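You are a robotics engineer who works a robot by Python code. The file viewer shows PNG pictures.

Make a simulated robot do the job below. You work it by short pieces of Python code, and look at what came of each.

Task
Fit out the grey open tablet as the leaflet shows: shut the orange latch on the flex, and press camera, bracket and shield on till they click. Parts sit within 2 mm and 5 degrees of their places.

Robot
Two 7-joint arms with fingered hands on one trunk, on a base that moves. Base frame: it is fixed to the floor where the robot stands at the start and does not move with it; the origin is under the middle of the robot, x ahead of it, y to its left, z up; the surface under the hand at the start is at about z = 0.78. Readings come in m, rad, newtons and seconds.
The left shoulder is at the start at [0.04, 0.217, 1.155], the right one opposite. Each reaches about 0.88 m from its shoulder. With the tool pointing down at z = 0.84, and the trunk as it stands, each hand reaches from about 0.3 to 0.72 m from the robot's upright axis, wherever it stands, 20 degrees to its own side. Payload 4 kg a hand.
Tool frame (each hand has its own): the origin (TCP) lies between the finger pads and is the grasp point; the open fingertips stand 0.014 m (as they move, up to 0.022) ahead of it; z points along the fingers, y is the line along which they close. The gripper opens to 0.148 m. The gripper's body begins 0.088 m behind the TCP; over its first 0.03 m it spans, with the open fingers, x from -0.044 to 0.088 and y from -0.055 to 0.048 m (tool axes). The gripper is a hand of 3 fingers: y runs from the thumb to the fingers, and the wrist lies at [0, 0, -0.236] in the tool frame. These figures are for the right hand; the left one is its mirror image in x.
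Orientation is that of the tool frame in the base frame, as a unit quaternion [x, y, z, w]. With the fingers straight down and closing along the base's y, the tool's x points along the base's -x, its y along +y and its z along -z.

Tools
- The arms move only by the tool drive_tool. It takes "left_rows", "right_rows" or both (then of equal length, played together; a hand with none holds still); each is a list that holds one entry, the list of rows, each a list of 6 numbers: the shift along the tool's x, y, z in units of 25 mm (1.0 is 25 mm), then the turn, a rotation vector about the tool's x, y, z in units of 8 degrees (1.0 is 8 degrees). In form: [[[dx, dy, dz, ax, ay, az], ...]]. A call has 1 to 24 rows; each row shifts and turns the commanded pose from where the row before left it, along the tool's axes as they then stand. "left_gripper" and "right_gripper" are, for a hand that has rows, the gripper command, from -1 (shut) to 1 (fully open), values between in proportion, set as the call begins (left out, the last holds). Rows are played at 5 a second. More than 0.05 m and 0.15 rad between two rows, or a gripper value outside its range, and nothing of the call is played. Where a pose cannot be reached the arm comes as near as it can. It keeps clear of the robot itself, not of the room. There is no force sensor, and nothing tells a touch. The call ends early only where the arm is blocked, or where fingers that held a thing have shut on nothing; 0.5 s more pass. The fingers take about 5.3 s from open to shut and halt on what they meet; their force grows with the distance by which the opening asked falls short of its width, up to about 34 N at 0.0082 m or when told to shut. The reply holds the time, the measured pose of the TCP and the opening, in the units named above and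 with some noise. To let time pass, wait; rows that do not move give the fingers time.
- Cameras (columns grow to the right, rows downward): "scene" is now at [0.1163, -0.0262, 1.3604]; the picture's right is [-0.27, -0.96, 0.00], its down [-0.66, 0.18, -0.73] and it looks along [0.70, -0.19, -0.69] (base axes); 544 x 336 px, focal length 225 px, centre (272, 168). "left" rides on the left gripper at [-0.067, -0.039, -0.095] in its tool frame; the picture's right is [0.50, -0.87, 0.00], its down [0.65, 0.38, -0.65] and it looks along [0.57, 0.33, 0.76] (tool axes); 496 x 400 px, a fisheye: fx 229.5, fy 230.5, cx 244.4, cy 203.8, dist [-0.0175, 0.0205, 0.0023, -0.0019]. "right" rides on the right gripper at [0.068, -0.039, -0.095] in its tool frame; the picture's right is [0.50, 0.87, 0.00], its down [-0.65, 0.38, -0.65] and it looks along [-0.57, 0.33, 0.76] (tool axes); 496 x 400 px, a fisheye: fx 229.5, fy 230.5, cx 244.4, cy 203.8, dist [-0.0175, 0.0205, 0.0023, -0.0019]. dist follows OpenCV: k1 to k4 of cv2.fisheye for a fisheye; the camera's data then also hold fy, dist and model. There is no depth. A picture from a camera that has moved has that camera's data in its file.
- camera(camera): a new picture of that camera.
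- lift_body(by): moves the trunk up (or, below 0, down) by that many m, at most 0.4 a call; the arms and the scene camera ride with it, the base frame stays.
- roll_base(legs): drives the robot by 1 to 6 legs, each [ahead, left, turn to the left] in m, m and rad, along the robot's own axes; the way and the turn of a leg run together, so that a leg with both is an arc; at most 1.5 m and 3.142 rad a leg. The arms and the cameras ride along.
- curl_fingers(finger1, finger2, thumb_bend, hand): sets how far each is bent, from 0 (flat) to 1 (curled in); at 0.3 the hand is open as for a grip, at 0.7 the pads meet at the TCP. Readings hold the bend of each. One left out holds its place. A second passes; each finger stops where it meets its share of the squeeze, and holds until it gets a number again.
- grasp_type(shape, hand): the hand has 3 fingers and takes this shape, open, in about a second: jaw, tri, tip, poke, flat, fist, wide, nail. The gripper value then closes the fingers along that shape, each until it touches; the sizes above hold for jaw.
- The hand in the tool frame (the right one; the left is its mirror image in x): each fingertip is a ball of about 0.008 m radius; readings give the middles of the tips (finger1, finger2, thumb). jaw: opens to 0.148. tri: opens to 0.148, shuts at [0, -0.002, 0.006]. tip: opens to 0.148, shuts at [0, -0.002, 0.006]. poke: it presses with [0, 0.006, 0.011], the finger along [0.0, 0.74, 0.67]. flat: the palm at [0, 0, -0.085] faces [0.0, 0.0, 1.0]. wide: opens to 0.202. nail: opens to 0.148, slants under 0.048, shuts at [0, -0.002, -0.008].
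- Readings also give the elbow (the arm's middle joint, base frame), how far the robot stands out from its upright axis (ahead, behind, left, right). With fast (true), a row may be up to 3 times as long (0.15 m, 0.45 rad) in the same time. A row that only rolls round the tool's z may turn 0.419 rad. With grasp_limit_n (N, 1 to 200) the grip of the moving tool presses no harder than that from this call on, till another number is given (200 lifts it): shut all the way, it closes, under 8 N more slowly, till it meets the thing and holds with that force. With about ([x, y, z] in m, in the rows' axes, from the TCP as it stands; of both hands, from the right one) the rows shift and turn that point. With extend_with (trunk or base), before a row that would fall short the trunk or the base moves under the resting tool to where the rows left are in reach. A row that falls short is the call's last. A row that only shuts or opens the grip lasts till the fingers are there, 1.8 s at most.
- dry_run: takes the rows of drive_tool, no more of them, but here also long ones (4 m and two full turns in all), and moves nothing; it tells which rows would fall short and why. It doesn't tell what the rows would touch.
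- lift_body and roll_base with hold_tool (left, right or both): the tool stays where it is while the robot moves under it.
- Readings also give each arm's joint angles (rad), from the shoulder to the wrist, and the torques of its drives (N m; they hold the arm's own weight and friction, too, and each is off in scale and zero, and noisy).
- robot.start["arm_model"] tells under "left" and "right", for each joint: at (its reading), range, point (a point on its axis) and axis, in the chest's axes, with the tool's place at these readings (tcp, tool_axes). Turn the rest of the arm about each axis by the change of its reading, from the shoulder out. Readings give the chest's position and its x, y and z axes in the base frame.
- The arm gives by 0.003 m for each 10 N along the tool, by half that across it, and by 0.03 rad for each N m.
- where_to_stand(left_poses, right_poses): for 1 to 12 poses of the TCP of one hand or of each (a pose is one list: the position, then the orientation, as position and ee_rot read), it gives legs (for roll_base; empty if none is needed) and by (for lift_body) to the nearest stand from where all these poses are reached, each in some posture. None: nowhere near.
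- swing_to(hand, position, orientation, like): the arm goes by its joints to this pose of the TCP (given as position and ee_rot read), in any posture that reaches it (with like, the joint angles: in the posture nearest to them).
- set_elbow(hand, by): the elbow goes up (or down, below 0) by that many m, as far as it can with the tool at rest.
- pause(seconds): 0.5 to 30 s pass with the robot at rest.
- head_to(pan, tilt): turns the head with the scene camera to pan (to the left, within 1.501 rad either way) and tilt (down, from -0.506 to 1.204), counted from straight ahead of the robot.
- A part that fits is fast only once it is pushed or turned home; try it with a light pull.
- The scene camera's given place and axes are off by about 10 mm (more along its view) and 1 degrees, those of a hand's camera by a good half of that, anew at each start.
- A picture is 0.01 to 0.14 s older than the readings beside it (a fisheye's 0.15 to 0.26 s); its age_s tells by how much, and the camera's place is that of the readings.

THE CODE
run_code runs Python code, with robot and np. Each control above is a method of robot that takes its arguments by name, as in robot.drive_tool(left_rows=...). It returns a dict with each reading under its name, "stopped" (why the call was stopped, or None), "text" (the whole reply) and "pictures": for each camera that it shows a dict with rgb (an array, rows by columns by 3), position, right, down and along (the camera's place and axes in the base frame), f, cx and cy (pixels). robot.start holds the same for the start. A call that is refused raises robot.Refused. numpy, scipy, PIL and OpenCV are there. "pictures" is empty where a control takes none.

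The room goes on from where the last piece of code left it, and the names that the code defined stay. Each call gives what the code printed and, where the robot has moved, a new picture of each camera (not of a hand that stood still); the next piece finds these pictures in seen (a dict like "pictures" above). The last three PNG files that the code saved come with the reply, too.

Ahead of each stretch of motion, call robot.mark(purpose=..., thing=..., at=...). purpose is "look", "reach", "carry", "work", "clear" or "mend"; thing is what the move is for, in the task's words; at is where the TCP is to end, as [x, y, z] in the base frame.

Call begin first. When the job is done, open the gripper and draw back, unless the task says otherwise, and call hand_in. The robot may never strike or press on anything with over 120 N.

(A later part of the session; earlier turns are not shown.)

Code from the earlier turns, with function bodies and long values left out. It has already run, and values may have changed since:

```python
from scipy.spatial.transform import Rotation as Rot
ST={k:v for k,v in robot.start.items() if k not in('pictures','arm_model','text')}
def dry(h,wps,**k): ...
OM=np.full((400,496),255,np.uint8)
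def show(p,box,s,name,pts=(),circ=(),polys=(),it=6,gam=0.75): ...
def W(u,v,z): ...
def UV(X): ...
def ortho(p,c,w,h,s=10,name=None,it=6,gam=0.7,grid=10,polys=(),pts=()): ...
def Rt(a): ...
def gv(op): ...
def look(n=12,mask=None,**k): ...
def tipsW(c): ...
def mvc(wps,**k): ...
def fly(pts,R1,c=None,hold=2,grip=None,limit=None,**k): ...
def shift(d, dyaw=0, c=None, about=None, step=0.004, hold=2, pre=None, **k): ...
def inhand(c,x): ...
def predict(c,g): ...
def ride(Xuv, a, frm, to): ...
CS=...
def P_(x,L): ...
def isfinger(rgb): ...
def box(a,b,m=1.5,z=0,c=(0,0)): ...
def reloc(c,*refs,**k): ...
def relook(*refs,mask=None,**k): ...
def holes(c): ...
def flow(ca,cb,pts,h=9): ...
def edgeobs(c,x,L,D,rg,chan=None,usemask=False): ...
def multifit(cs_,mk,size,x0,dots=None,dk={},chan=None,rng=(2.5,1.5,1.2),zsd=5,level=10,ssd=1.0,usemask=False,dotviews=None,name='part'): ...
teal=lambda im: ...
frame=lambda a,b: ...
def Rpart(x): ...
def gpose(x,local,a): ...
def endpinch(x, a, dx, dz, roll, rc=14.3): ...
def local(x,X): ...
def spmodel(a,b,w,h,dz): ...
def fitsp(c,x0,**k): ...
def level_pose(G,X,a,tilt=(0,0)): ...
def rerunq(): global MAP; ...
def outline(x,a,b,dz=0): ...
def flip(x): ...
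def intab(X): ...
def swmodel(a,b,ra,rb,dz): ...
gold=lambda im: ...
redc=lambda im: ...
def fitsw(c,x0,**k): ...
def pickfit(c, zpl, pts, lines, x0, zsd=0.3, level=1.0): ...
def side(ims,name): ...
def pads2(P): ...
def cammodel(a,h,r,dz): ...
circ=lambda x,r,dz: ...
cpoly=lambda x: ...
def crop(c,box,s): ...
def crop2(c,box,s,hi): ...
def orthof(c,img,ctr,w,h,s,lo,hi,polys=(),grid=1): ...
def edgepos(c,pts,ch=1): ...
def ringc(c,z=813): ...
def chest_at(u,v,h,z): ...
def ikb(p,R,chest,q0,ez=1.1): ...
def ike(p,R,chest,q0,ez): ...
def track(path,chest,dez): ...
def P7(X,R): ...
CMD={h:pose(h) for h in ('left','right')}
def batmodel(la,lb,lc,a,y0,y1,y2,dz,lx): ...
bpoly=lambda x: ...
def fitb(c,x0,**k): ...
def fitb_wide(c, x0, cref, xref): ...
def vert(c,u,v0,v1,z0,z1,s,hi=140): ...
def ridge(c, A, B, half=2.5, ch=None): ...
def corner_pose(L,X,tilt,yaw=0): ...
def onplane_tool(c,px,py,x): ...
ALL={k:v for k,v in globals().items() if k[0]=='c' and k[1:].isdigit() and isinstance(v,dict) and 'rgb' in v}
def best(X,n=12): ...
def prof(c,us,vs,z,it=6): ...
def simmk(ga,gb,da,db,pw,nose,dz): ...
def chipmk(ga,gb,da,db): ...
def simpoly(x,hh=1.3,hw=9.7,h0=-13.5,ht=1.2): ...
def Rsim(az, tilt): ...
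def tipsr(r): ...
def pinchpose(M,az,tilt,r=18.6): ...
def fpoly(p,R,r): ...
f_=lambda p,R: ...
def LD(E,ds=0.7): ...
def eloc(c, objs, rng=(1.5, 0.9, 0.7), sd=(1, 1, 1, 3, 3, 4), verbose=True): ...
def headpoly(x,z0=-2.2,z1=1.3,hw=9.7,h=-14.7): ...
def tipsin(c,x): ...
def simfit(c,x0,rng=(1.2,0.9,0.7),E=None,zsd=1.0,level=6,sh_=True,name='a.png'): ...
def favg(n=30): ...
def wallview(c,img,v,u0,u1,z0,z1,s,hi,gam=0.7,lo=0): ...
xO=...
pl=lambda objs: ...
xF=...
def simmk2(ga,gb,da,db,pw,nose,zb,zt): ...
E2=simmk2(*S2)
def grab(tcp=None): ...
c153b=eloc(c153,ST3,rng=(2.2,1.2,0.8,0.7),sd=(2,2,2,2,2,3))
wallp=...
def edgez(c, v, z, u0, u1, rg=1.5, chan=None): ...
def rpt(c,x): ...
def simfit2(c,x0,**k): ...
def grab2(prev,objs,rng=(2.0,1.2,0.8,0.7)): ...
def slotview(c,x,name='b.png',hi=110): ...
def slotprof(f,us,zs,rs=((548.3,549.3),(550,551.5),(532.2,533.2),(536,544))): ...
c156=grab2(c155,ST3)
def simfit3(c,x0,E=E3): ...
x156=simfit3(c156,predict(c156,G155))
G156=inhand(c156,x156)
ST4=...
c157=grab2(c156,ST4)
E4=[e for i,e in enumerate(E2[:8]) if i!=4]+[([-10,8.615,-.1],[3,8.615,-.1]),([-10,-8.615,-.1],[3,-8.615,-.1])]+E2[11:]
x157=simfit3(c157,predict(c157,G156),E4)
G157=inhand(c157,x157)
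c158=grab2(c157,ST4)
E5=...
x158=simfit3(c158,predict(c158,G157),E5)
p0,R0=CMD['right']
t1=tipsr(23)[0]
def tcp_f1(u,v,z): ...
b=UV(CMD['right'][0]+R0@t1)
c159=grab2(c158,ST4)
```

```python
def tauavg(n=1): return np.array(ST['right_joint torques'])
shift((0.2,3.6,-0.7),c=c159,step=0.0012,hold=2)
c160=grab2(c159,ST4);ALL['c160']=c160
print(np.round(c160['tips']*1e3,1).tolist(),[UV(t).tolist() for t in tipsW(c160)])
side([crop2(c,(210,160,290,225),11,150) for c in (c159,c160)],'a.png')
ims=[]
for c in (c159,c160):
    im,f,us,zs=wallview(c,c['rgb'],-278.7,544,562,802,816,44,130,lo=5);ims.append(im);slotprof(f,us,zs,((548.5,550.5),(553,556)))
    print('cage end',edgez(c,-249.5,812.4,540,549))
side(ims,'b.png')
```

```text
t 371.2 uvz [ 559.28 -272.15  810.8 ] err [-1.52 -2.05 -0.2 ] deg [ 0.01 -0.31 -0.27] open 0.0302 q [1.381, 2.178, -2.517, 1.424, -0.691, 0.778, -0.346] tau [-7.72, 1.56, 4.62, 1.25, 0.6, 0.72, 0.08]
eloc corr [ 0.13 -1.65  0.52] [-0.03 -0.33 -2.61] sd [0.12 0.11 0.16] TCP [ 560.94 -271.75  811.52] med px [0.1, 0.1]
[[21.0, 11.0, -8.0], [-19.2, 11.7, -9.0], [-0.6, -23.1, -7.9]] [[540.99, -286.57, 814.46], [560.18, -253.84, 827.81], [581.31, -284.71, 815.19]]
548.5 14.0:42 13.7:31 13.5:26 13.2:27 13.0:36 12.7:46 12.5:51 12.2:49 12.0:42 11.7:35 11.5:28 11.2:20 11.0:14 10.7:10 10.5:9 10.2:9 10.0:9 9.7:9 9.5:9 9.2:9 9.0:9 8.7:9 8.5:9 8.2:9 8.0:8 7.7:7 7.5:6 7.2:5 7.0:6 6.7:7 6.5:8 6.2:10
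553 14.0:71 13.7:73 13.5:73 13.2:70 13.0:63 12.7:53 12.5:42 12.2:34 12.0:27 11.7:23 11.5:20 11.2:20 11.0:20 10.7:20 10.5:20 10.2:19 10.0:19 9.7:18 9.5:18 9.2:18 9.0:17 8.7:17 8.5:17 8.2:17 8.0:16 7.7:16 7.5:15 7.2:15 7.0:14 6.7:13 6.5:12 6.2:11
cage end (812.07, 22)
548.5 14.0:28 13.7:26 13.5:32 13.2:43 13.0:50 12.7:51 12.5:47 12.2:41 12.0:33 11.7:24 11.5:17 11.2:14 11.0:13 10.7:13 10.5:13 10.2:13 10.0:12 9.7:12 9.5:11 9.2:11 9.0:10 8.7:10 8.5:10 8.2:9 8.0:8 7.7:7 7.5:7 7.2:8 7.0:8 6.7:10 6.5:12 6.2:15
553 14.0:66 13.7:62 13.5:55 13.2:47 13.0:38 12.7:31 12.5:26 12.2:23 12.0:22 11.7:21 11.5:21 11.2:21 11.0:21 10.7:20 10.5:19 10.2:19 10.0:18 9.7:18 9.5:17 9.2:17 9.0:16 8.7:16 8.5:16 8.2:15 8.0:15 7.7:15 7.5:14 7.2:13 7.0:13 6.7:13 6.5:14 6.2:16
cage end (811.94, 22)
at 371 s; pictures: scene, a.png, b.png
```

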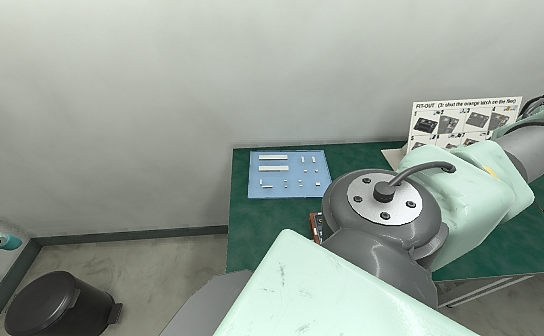

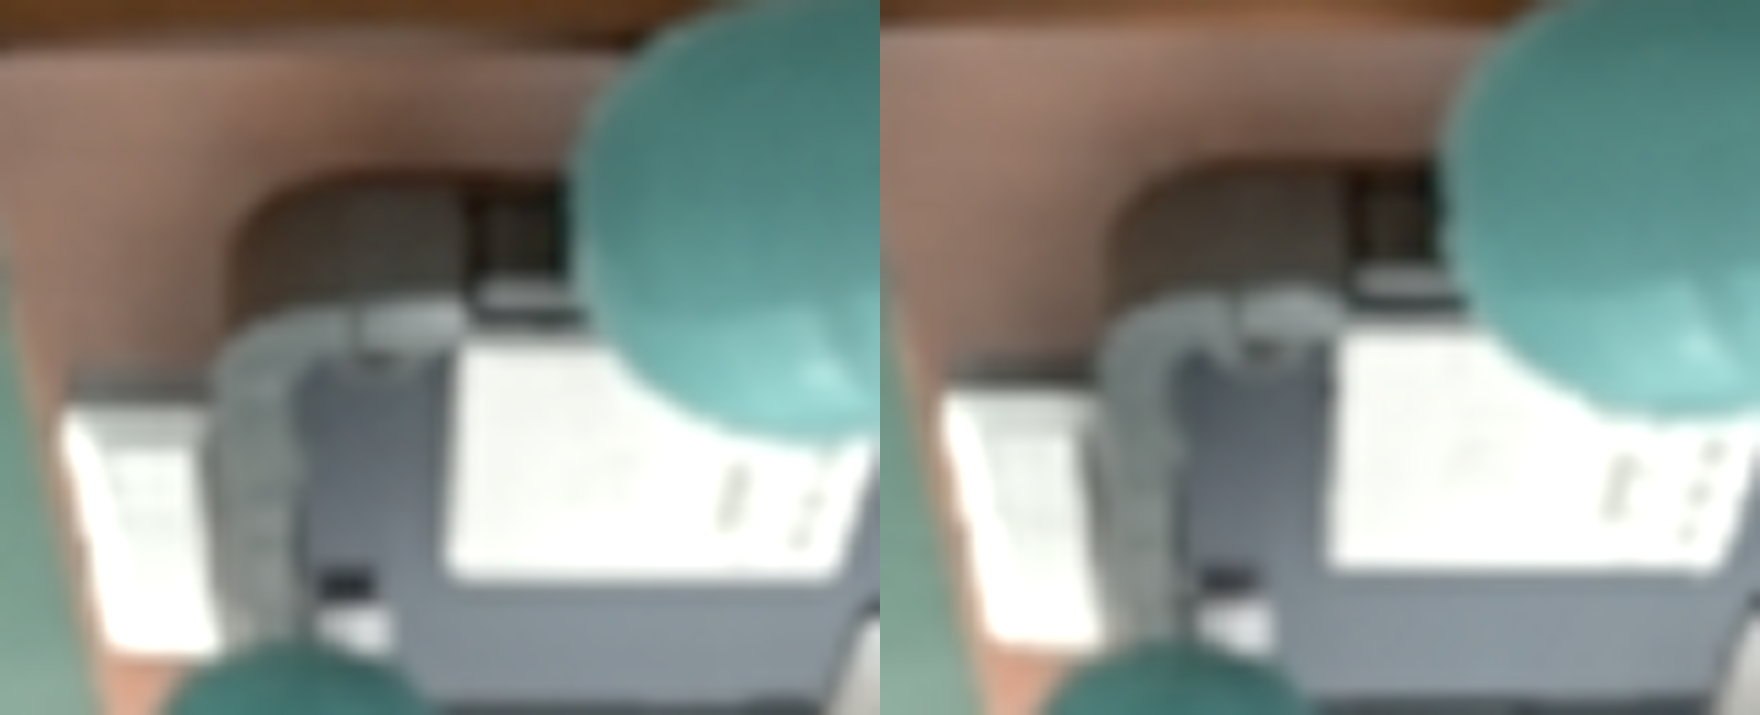

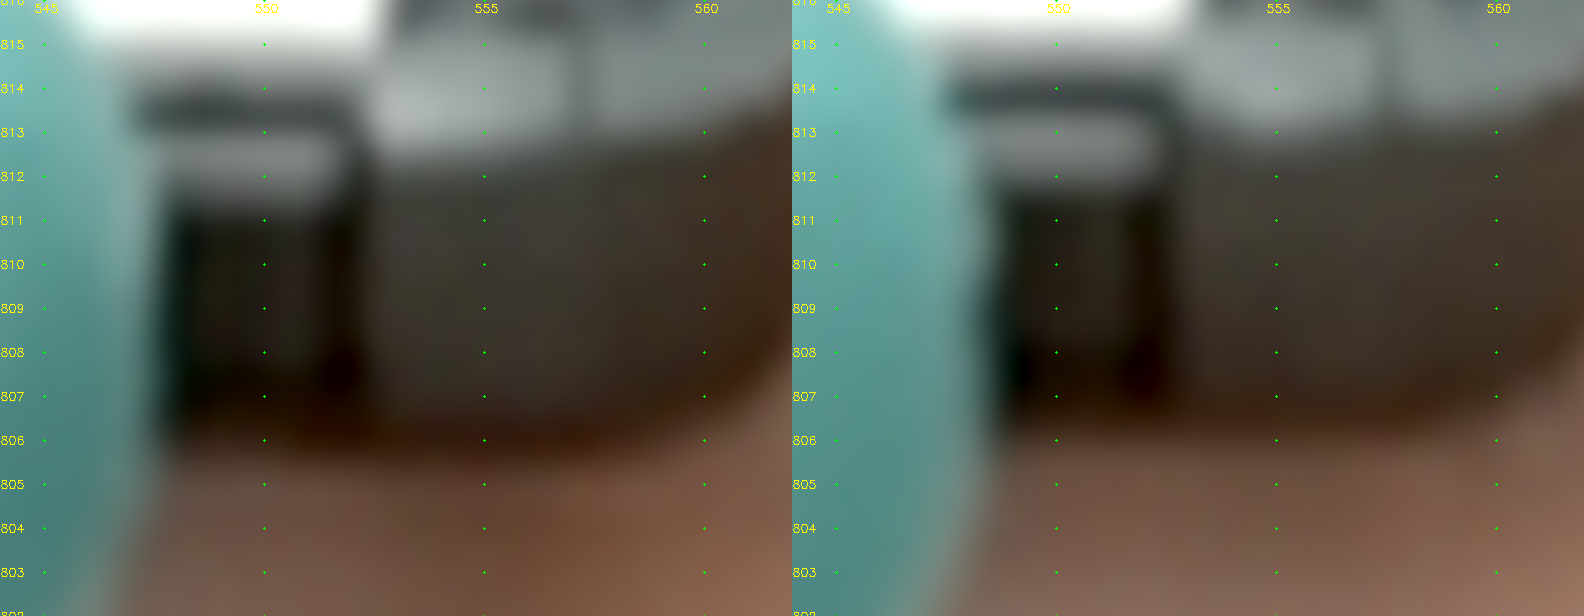

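```python
shift((0,3.2,-0.3),step=0.0016,hold=2)
def grab3(tcp,objs=ST4):
    sv=CMD['right'];CMD['right']=(tcp,sv[1]);c=grab2(c153b,objs);CMD['right']=sv;return c
c161=grab3(c160['tcp'][0]+W(0,1.3,0));ALL['c161']=c161
print(np.round(c161['tips']*1e3,1).tolist(),[UV(t).tolist() for t in tipsW(c161)])
side([crop2(c,(210,160,290,225),11,150) for c in (c160,c161)],'a.png')
ims=[]
for c in (c160,c161):
    im,f,us,zs=wallview(c,c['rgb'],-278.7,544,562,802,816,44,130,lo=5);ims.append(im);slotprof(f,us,zs,((548.5,550.5),(553,556)))
side(ims,'b.png')
```

```text
t 372.8 uvz [ 557.95 -272.61  810.6 ] err [-2.86 -5.71 -0.1 ] deg [-0.22 -0.21 -0.15] open 0.0307 q [1.374, 2.176, -2.515, 1.435, -0.693, 0.766, -0.337] tau [-4.93, 0.57, 5.09, 3.49, 1.17, 1.7, 0.03]
eloc corr [-0.65 -0.29 -0.54] [-0.1  -0.58 -0.55] sd [0.12 0.11 0.16] TCP [ 560.29 -270.74  810.98] med px [0.1, 0.01]
[[20.8, 10.1, -8.2], [-19.2, 11.7, -9.0], [-0.6, -23.1, -7.9]] [[541.29, -285.95, 814.1], [559.48, -252.77, 827.2], [580.72, -283.6, 814.67]]
548.5 14.0:28 13.7:26 13.5:32 13.2:43 13.0:50 12.7:51 12.5:47 12.2:41 12.0:33 11.7:24 11.5:17 11.2:14 11.0:13 10.7:13 10.5:13 10.2:13 10.0:12 9.7:12 9.5:11 9.2:11 9.0:10 8.7:10 8.5:10 8.2:9 8.0:8 7.7:7 7.5:7 7.2:8 7.0:8 6.7:10 6.5:12 6.2:15
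553 14.0:66 13.7:62 13.5:55 13.2:47 13.0:38 12.7:31 12.5:26 12.2:23 12.0:22 11.7:21 11.5:21 11.2:21 11.0:21 10.7:20 10.5:19 10.2:19 10.0:18 9.7:18 9.5:17 9.2:17 9.0:16 8.7:16 8.5:16 8.2:15 8.0:15 7.7:15 7.5:14 7.2:13 7.0:13 6.7:13 6.5:14 6.2:16
548.5 14.0:29 13.7:26 13.5:34 13.2:43 13.0:49 12.7:50 12.5:47 12.2:42 12.0:32 11.7:23 11.5:15 11.2:11 11.0:10 10.7:10 10.5:10 10.2:11 10.0:11 9.7:10 9.5:10 9.2:10 9.0:10 8.7:9 8.5:8 8.2:7 8.0:6 7.7:6 7.5:7 7.2:7 7.0:8 6.7:10 6.5:12 6.2:16
553 14.0:75 13.7:72 13.5:67 13.2:59 13.0:50 12.7:40 12.5:31 12.2:24 12.0:20 11.7:19 11.5:19 11.2:19 11.0:19 10.7:18 10.5:18 10.2:17 10.0:17 9.7:17 9.5:16 9.2:16 9.0:16 8.7:15 8.5:15 8.2:15 8.0:15 7.7:14 7.5:14 7.2:13 7.0:12 6.7:12 6.5:13 6.2:17
at 373 s; pictures: scene, a.png, b.png
```

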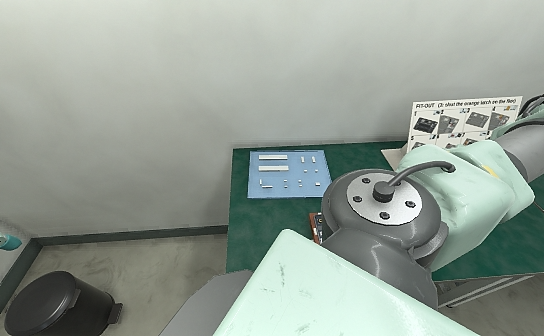

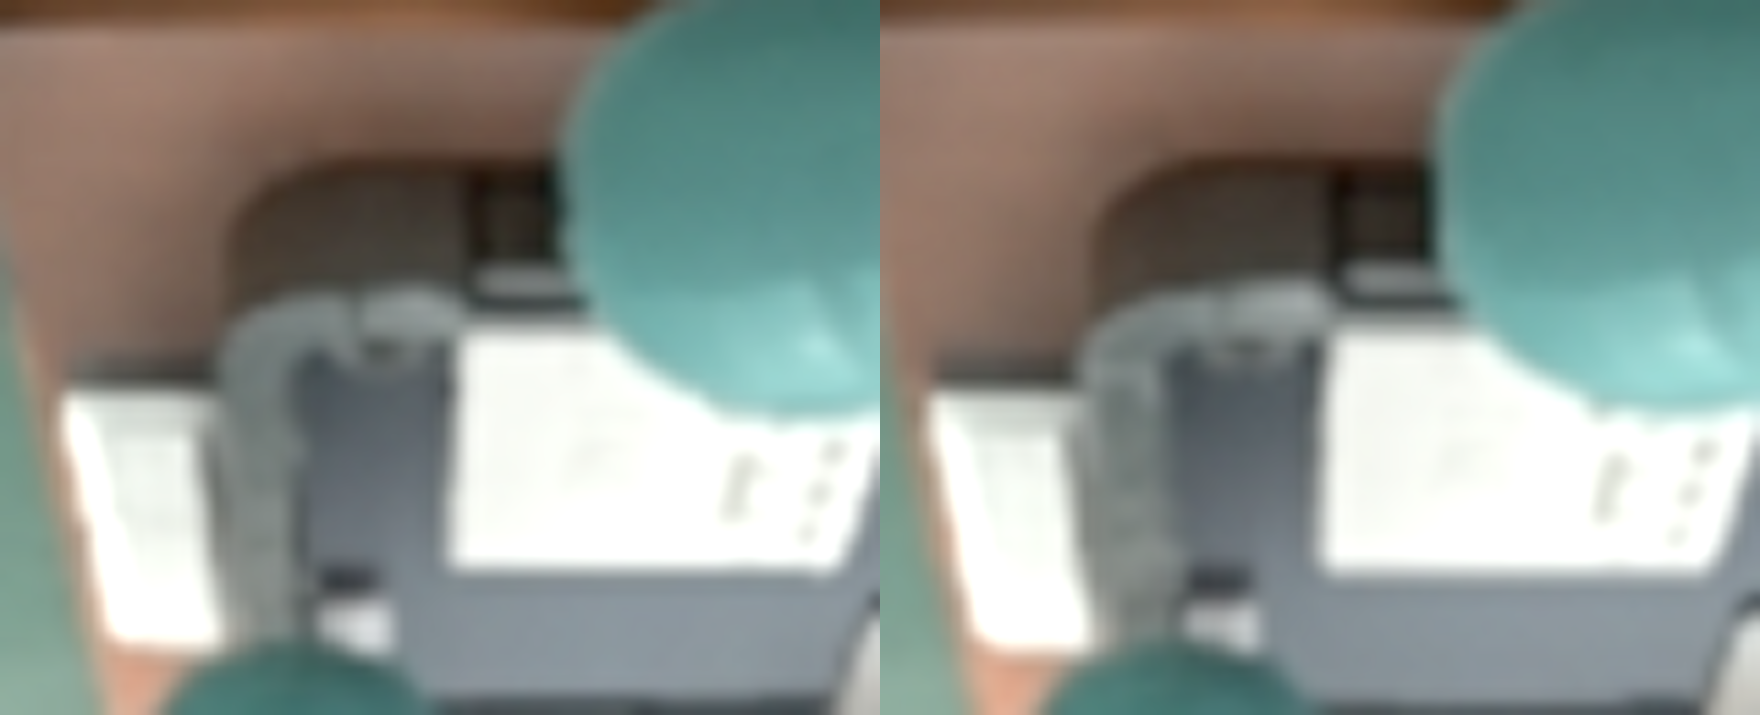

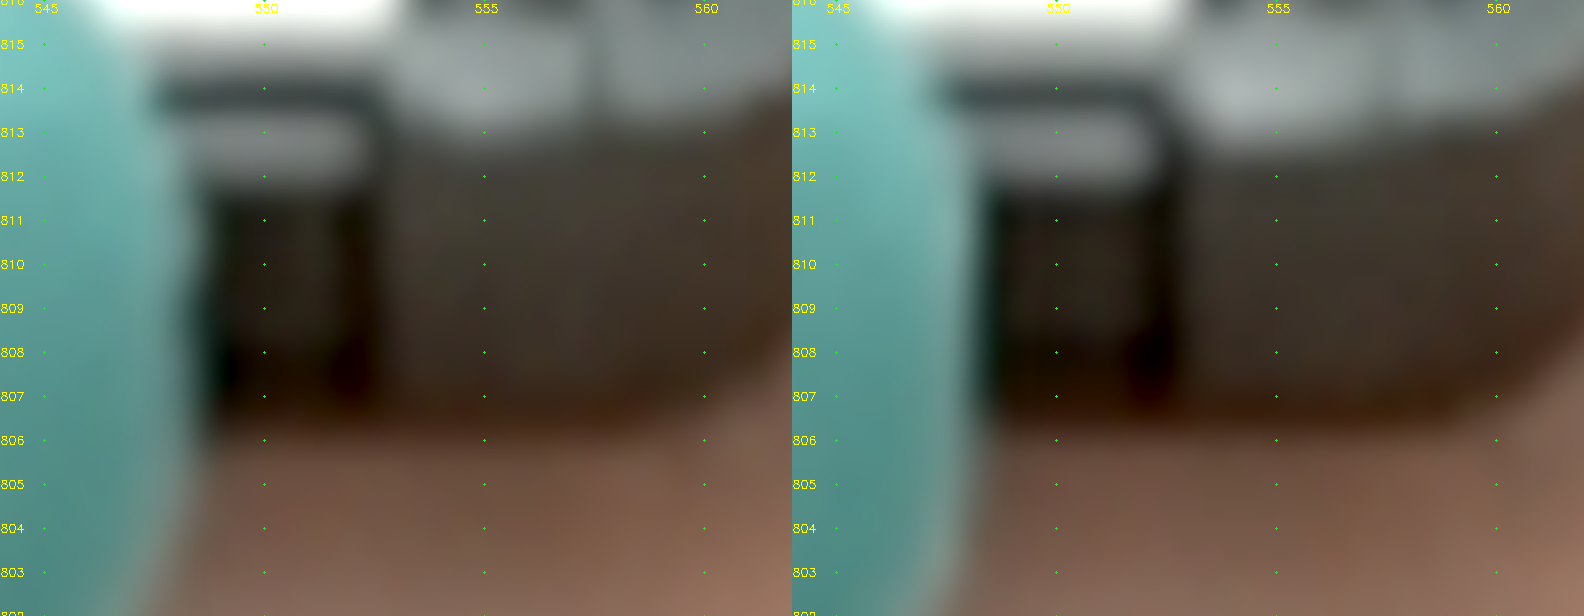

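```python
p0,R0=CMD['right'];tg=(520,-220,935)
robot.mark(purpose='clear',thing='SIM tray',at=[float(v) for v in W(*tg)])
pa=p0+W(0,-7,0.5);pb=p0+W(0,-12,4);pc=p0+W(0,-14,11)
n=17;rv=Rot.from_matrix(R0.T@Rt(60)).as_rotvec();P1=pc+W(0,0,70);P2=W(*tg)
wps=[(pa,R0),(pb,R0),(pc,R0)]
for k in range(1,n+1):
    t=k/n;e=t+t*t-t**3;er=3*t*t-2*t**3
    wps.append(((1-e)**2*pc+2*e*(1-e)*P1+e*e*P2,R0@Rot.from_rotvec(rv*er).as_matrix()))
o=dry('right',wps,step=0.049,astep=0.149)
assert 'every row' in o['text']
mvc(wps,grip=1,limit=200,hold=3,step=0.049,astep=0.149)
c162=look(n=24,mask=OM);ALL['c162']=c162
ortho(c162,(478,-150,812),300,200,5.5,'a.png',grid=0,gam=0.7)
ortho(c162,(540,-270,812),44,44,16,'b.png',grid=5,gam=0.7);
```

```text
20 every row is in reach
right fingertips at the last pose, as now bent (base frame): [[0.447, -0.321, 0.943], [0.473, -0.289, 0.944], [0.486, -0.327, 0.943]]
t 377.6 uvz [ 518.91 -219.82  935.3 ] err [-1.09  0.18  0.3 ] deg [ 0.49 -0.49 -0.31] open 0.1478 q [0.305, 2.248, -1.897, 2.169, -0.651, 0.063, 0.304] tau [-3.99, 13.2, 1.15, 0.34, 0.11, -0.11, 0.04]
loc n 46 med 0.28 corr [-0.2  -1.34 -0.91] [ 2.59 -0.72 -1.6 ] sd [0.21 0.16 0.19] TCP [ 518.7  -221.16  934.39] yaw 59.60 zaxis [ 9.39 11.12]
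at 378 s; pictures: scene, right, a.png, b.png
```

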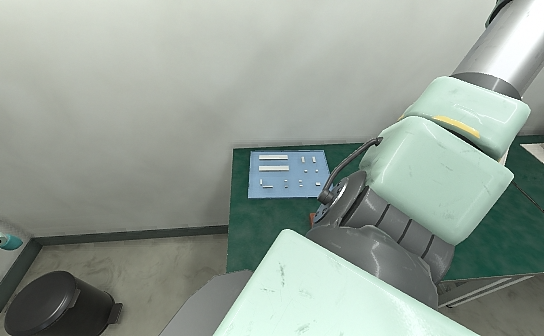

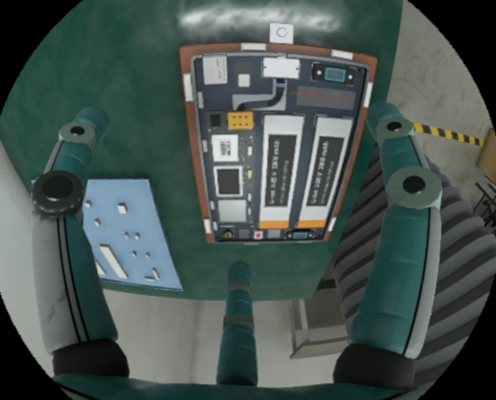

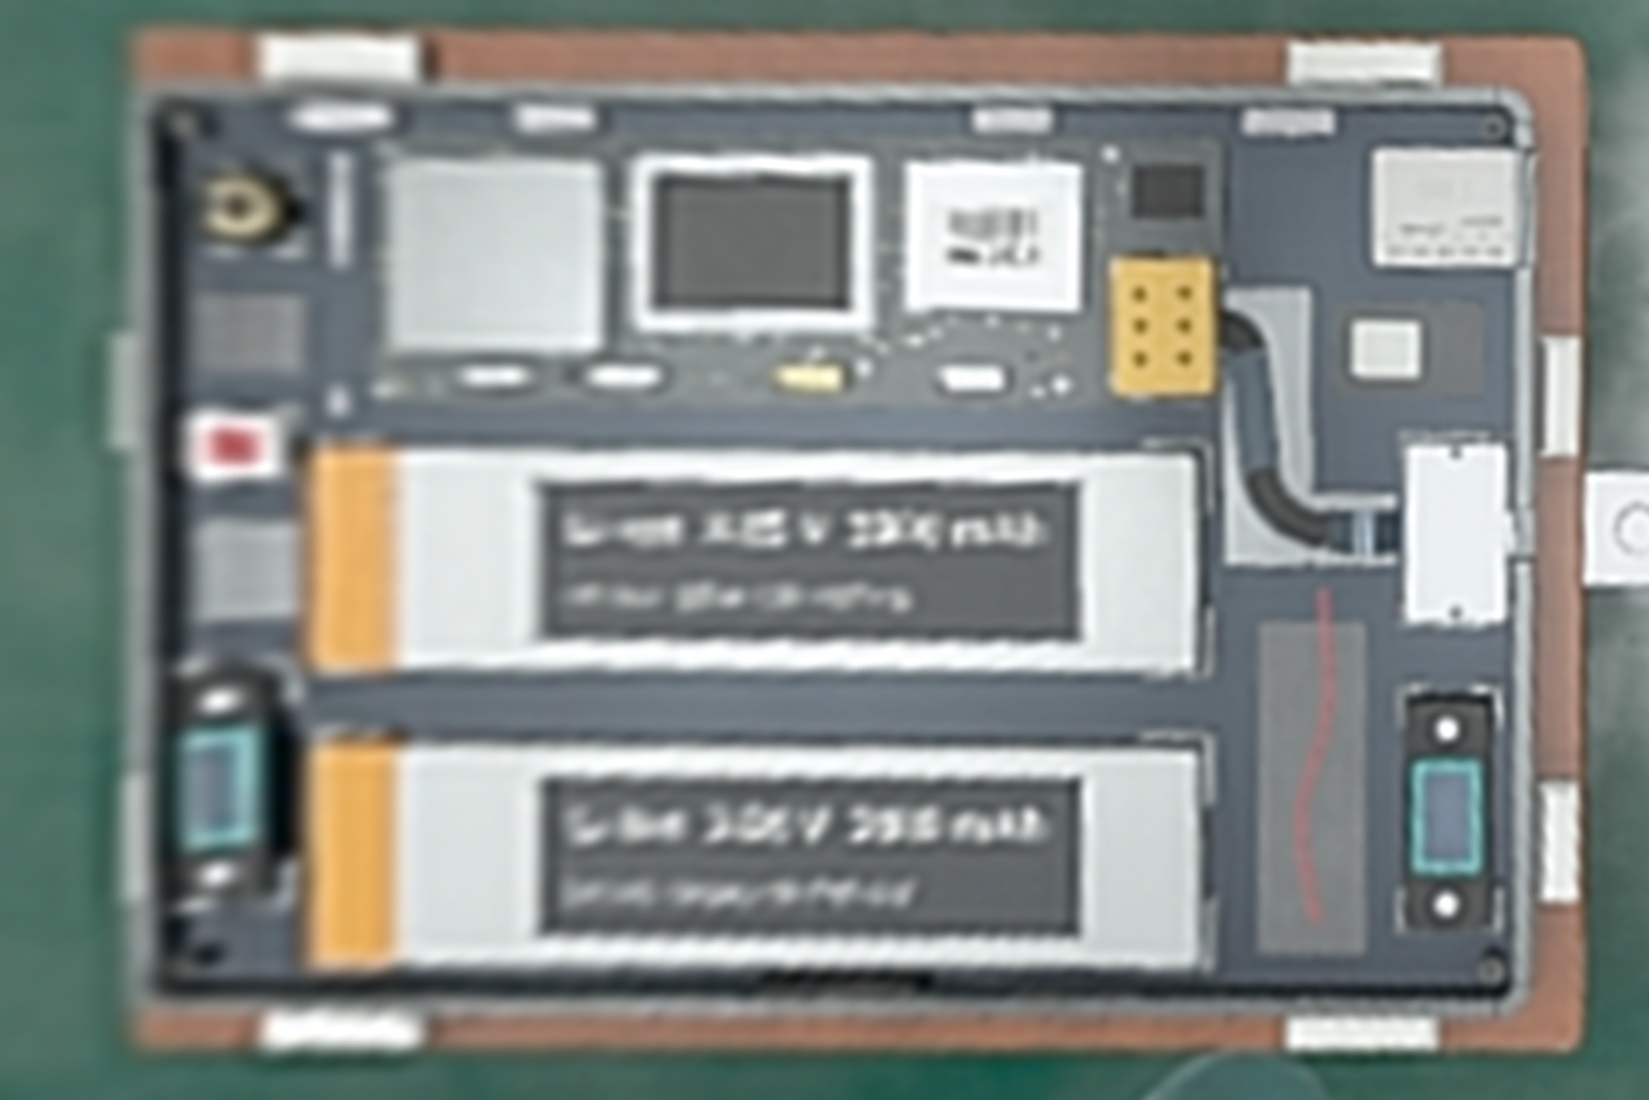

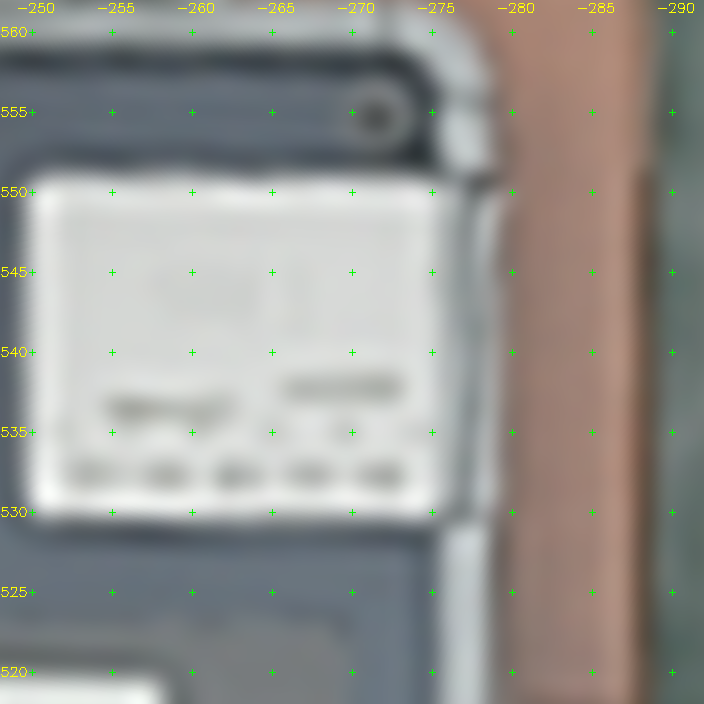

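```python
show(CS[6],(0,0,496,400),3,'a.png');
side([ortho(c162,(480,-45,811.5),50,160,6,grid=10,gam=0.7),ortho(c162,(480,-240,812.5),100,160,6,grid=10,gam=0.7),ortho(ALL['c105'],(480,-45,811.5),50,160,6,grid=10,gam=0.7)],'b.png')
print(ST['right_opening'],ST['left_opening'],[UV(t).tolist() for t in tipsW(c162)])
```

```text
0.1478 0.1478 [[447.02, -260.96, 927.48], [519.31, -139.33, 929.61], [589.19, -262.3, 928.5]]
at 378 s; pictures: a.png, b.png
```

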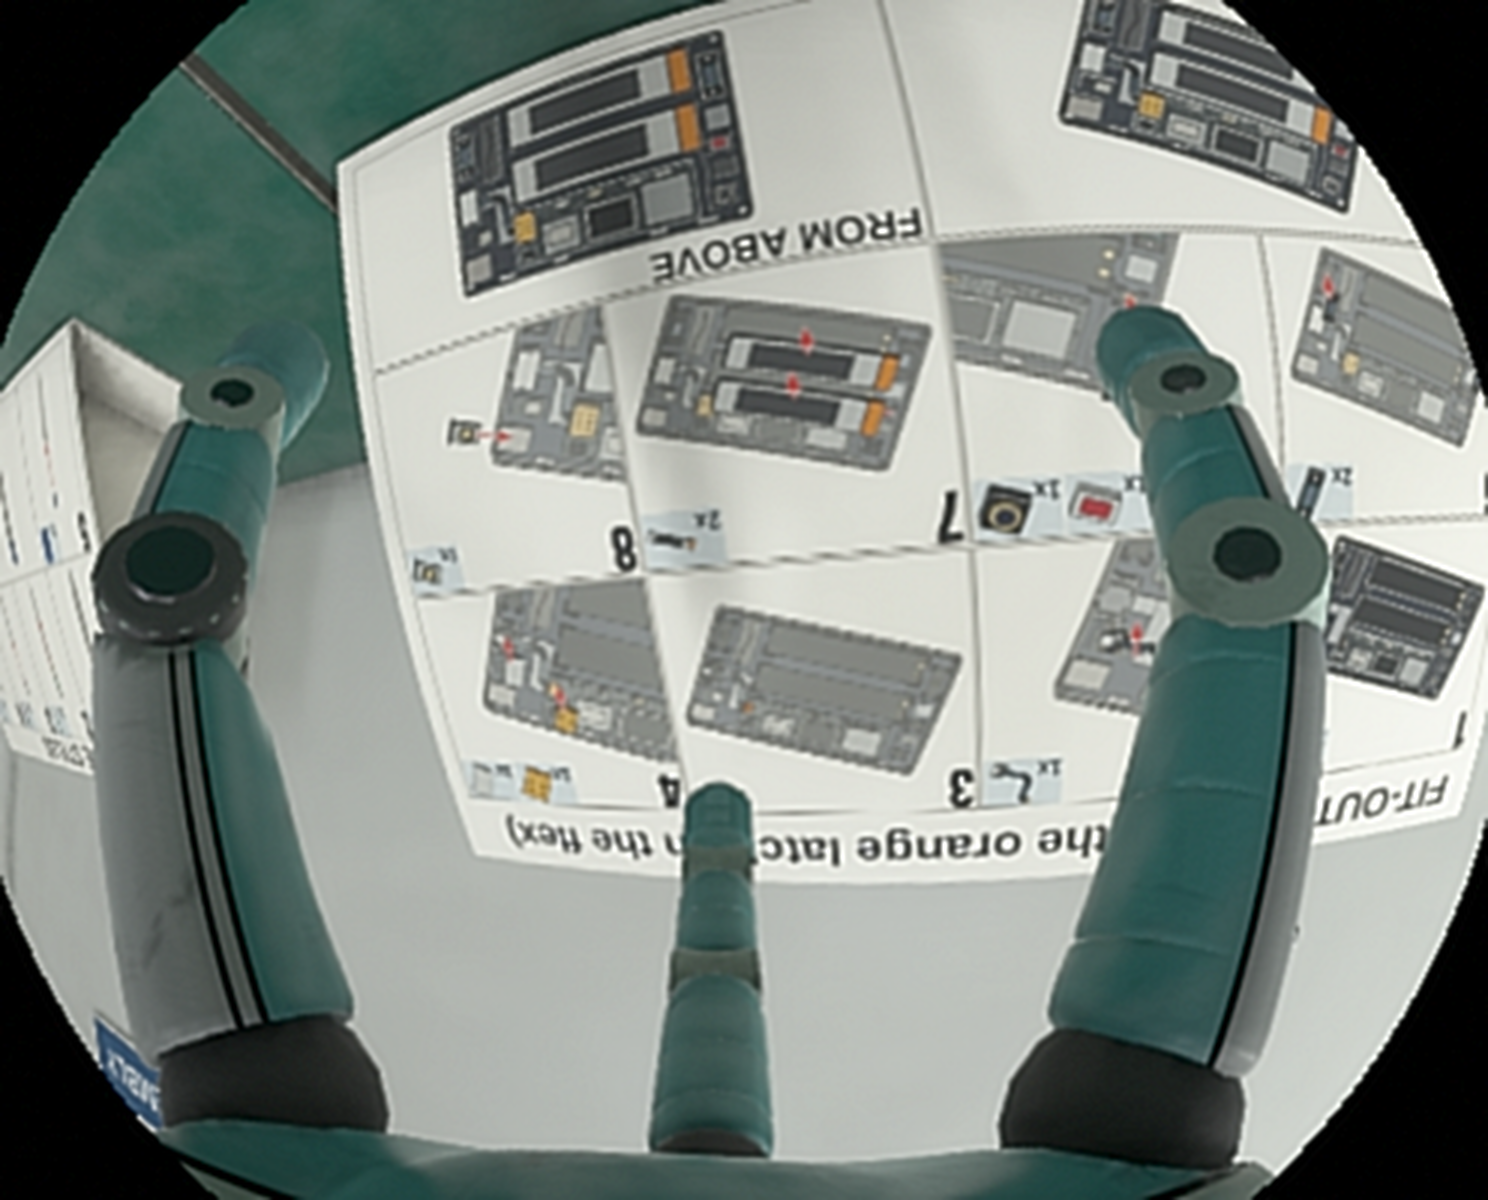

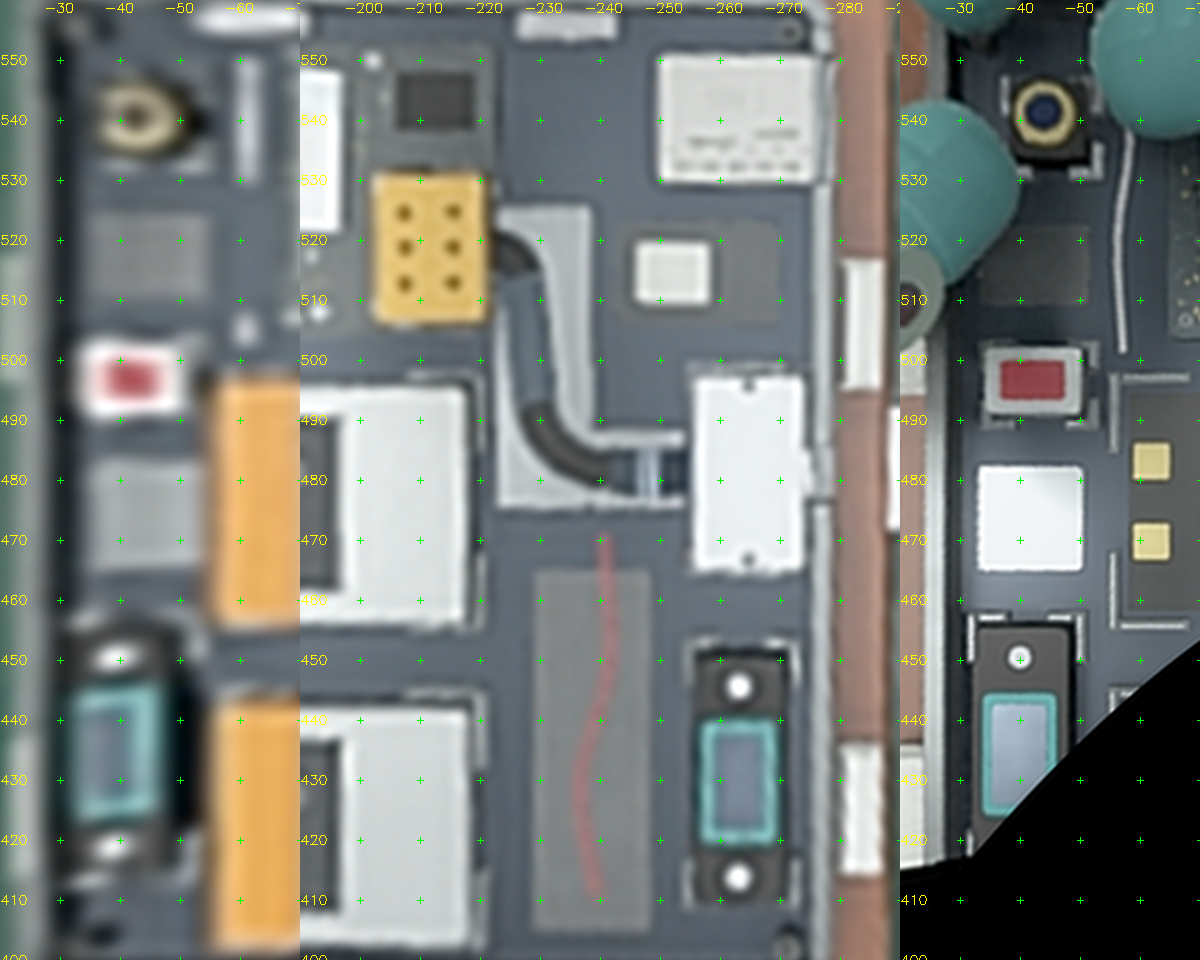

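Request:
hand_in()

```text
Handed in.
```

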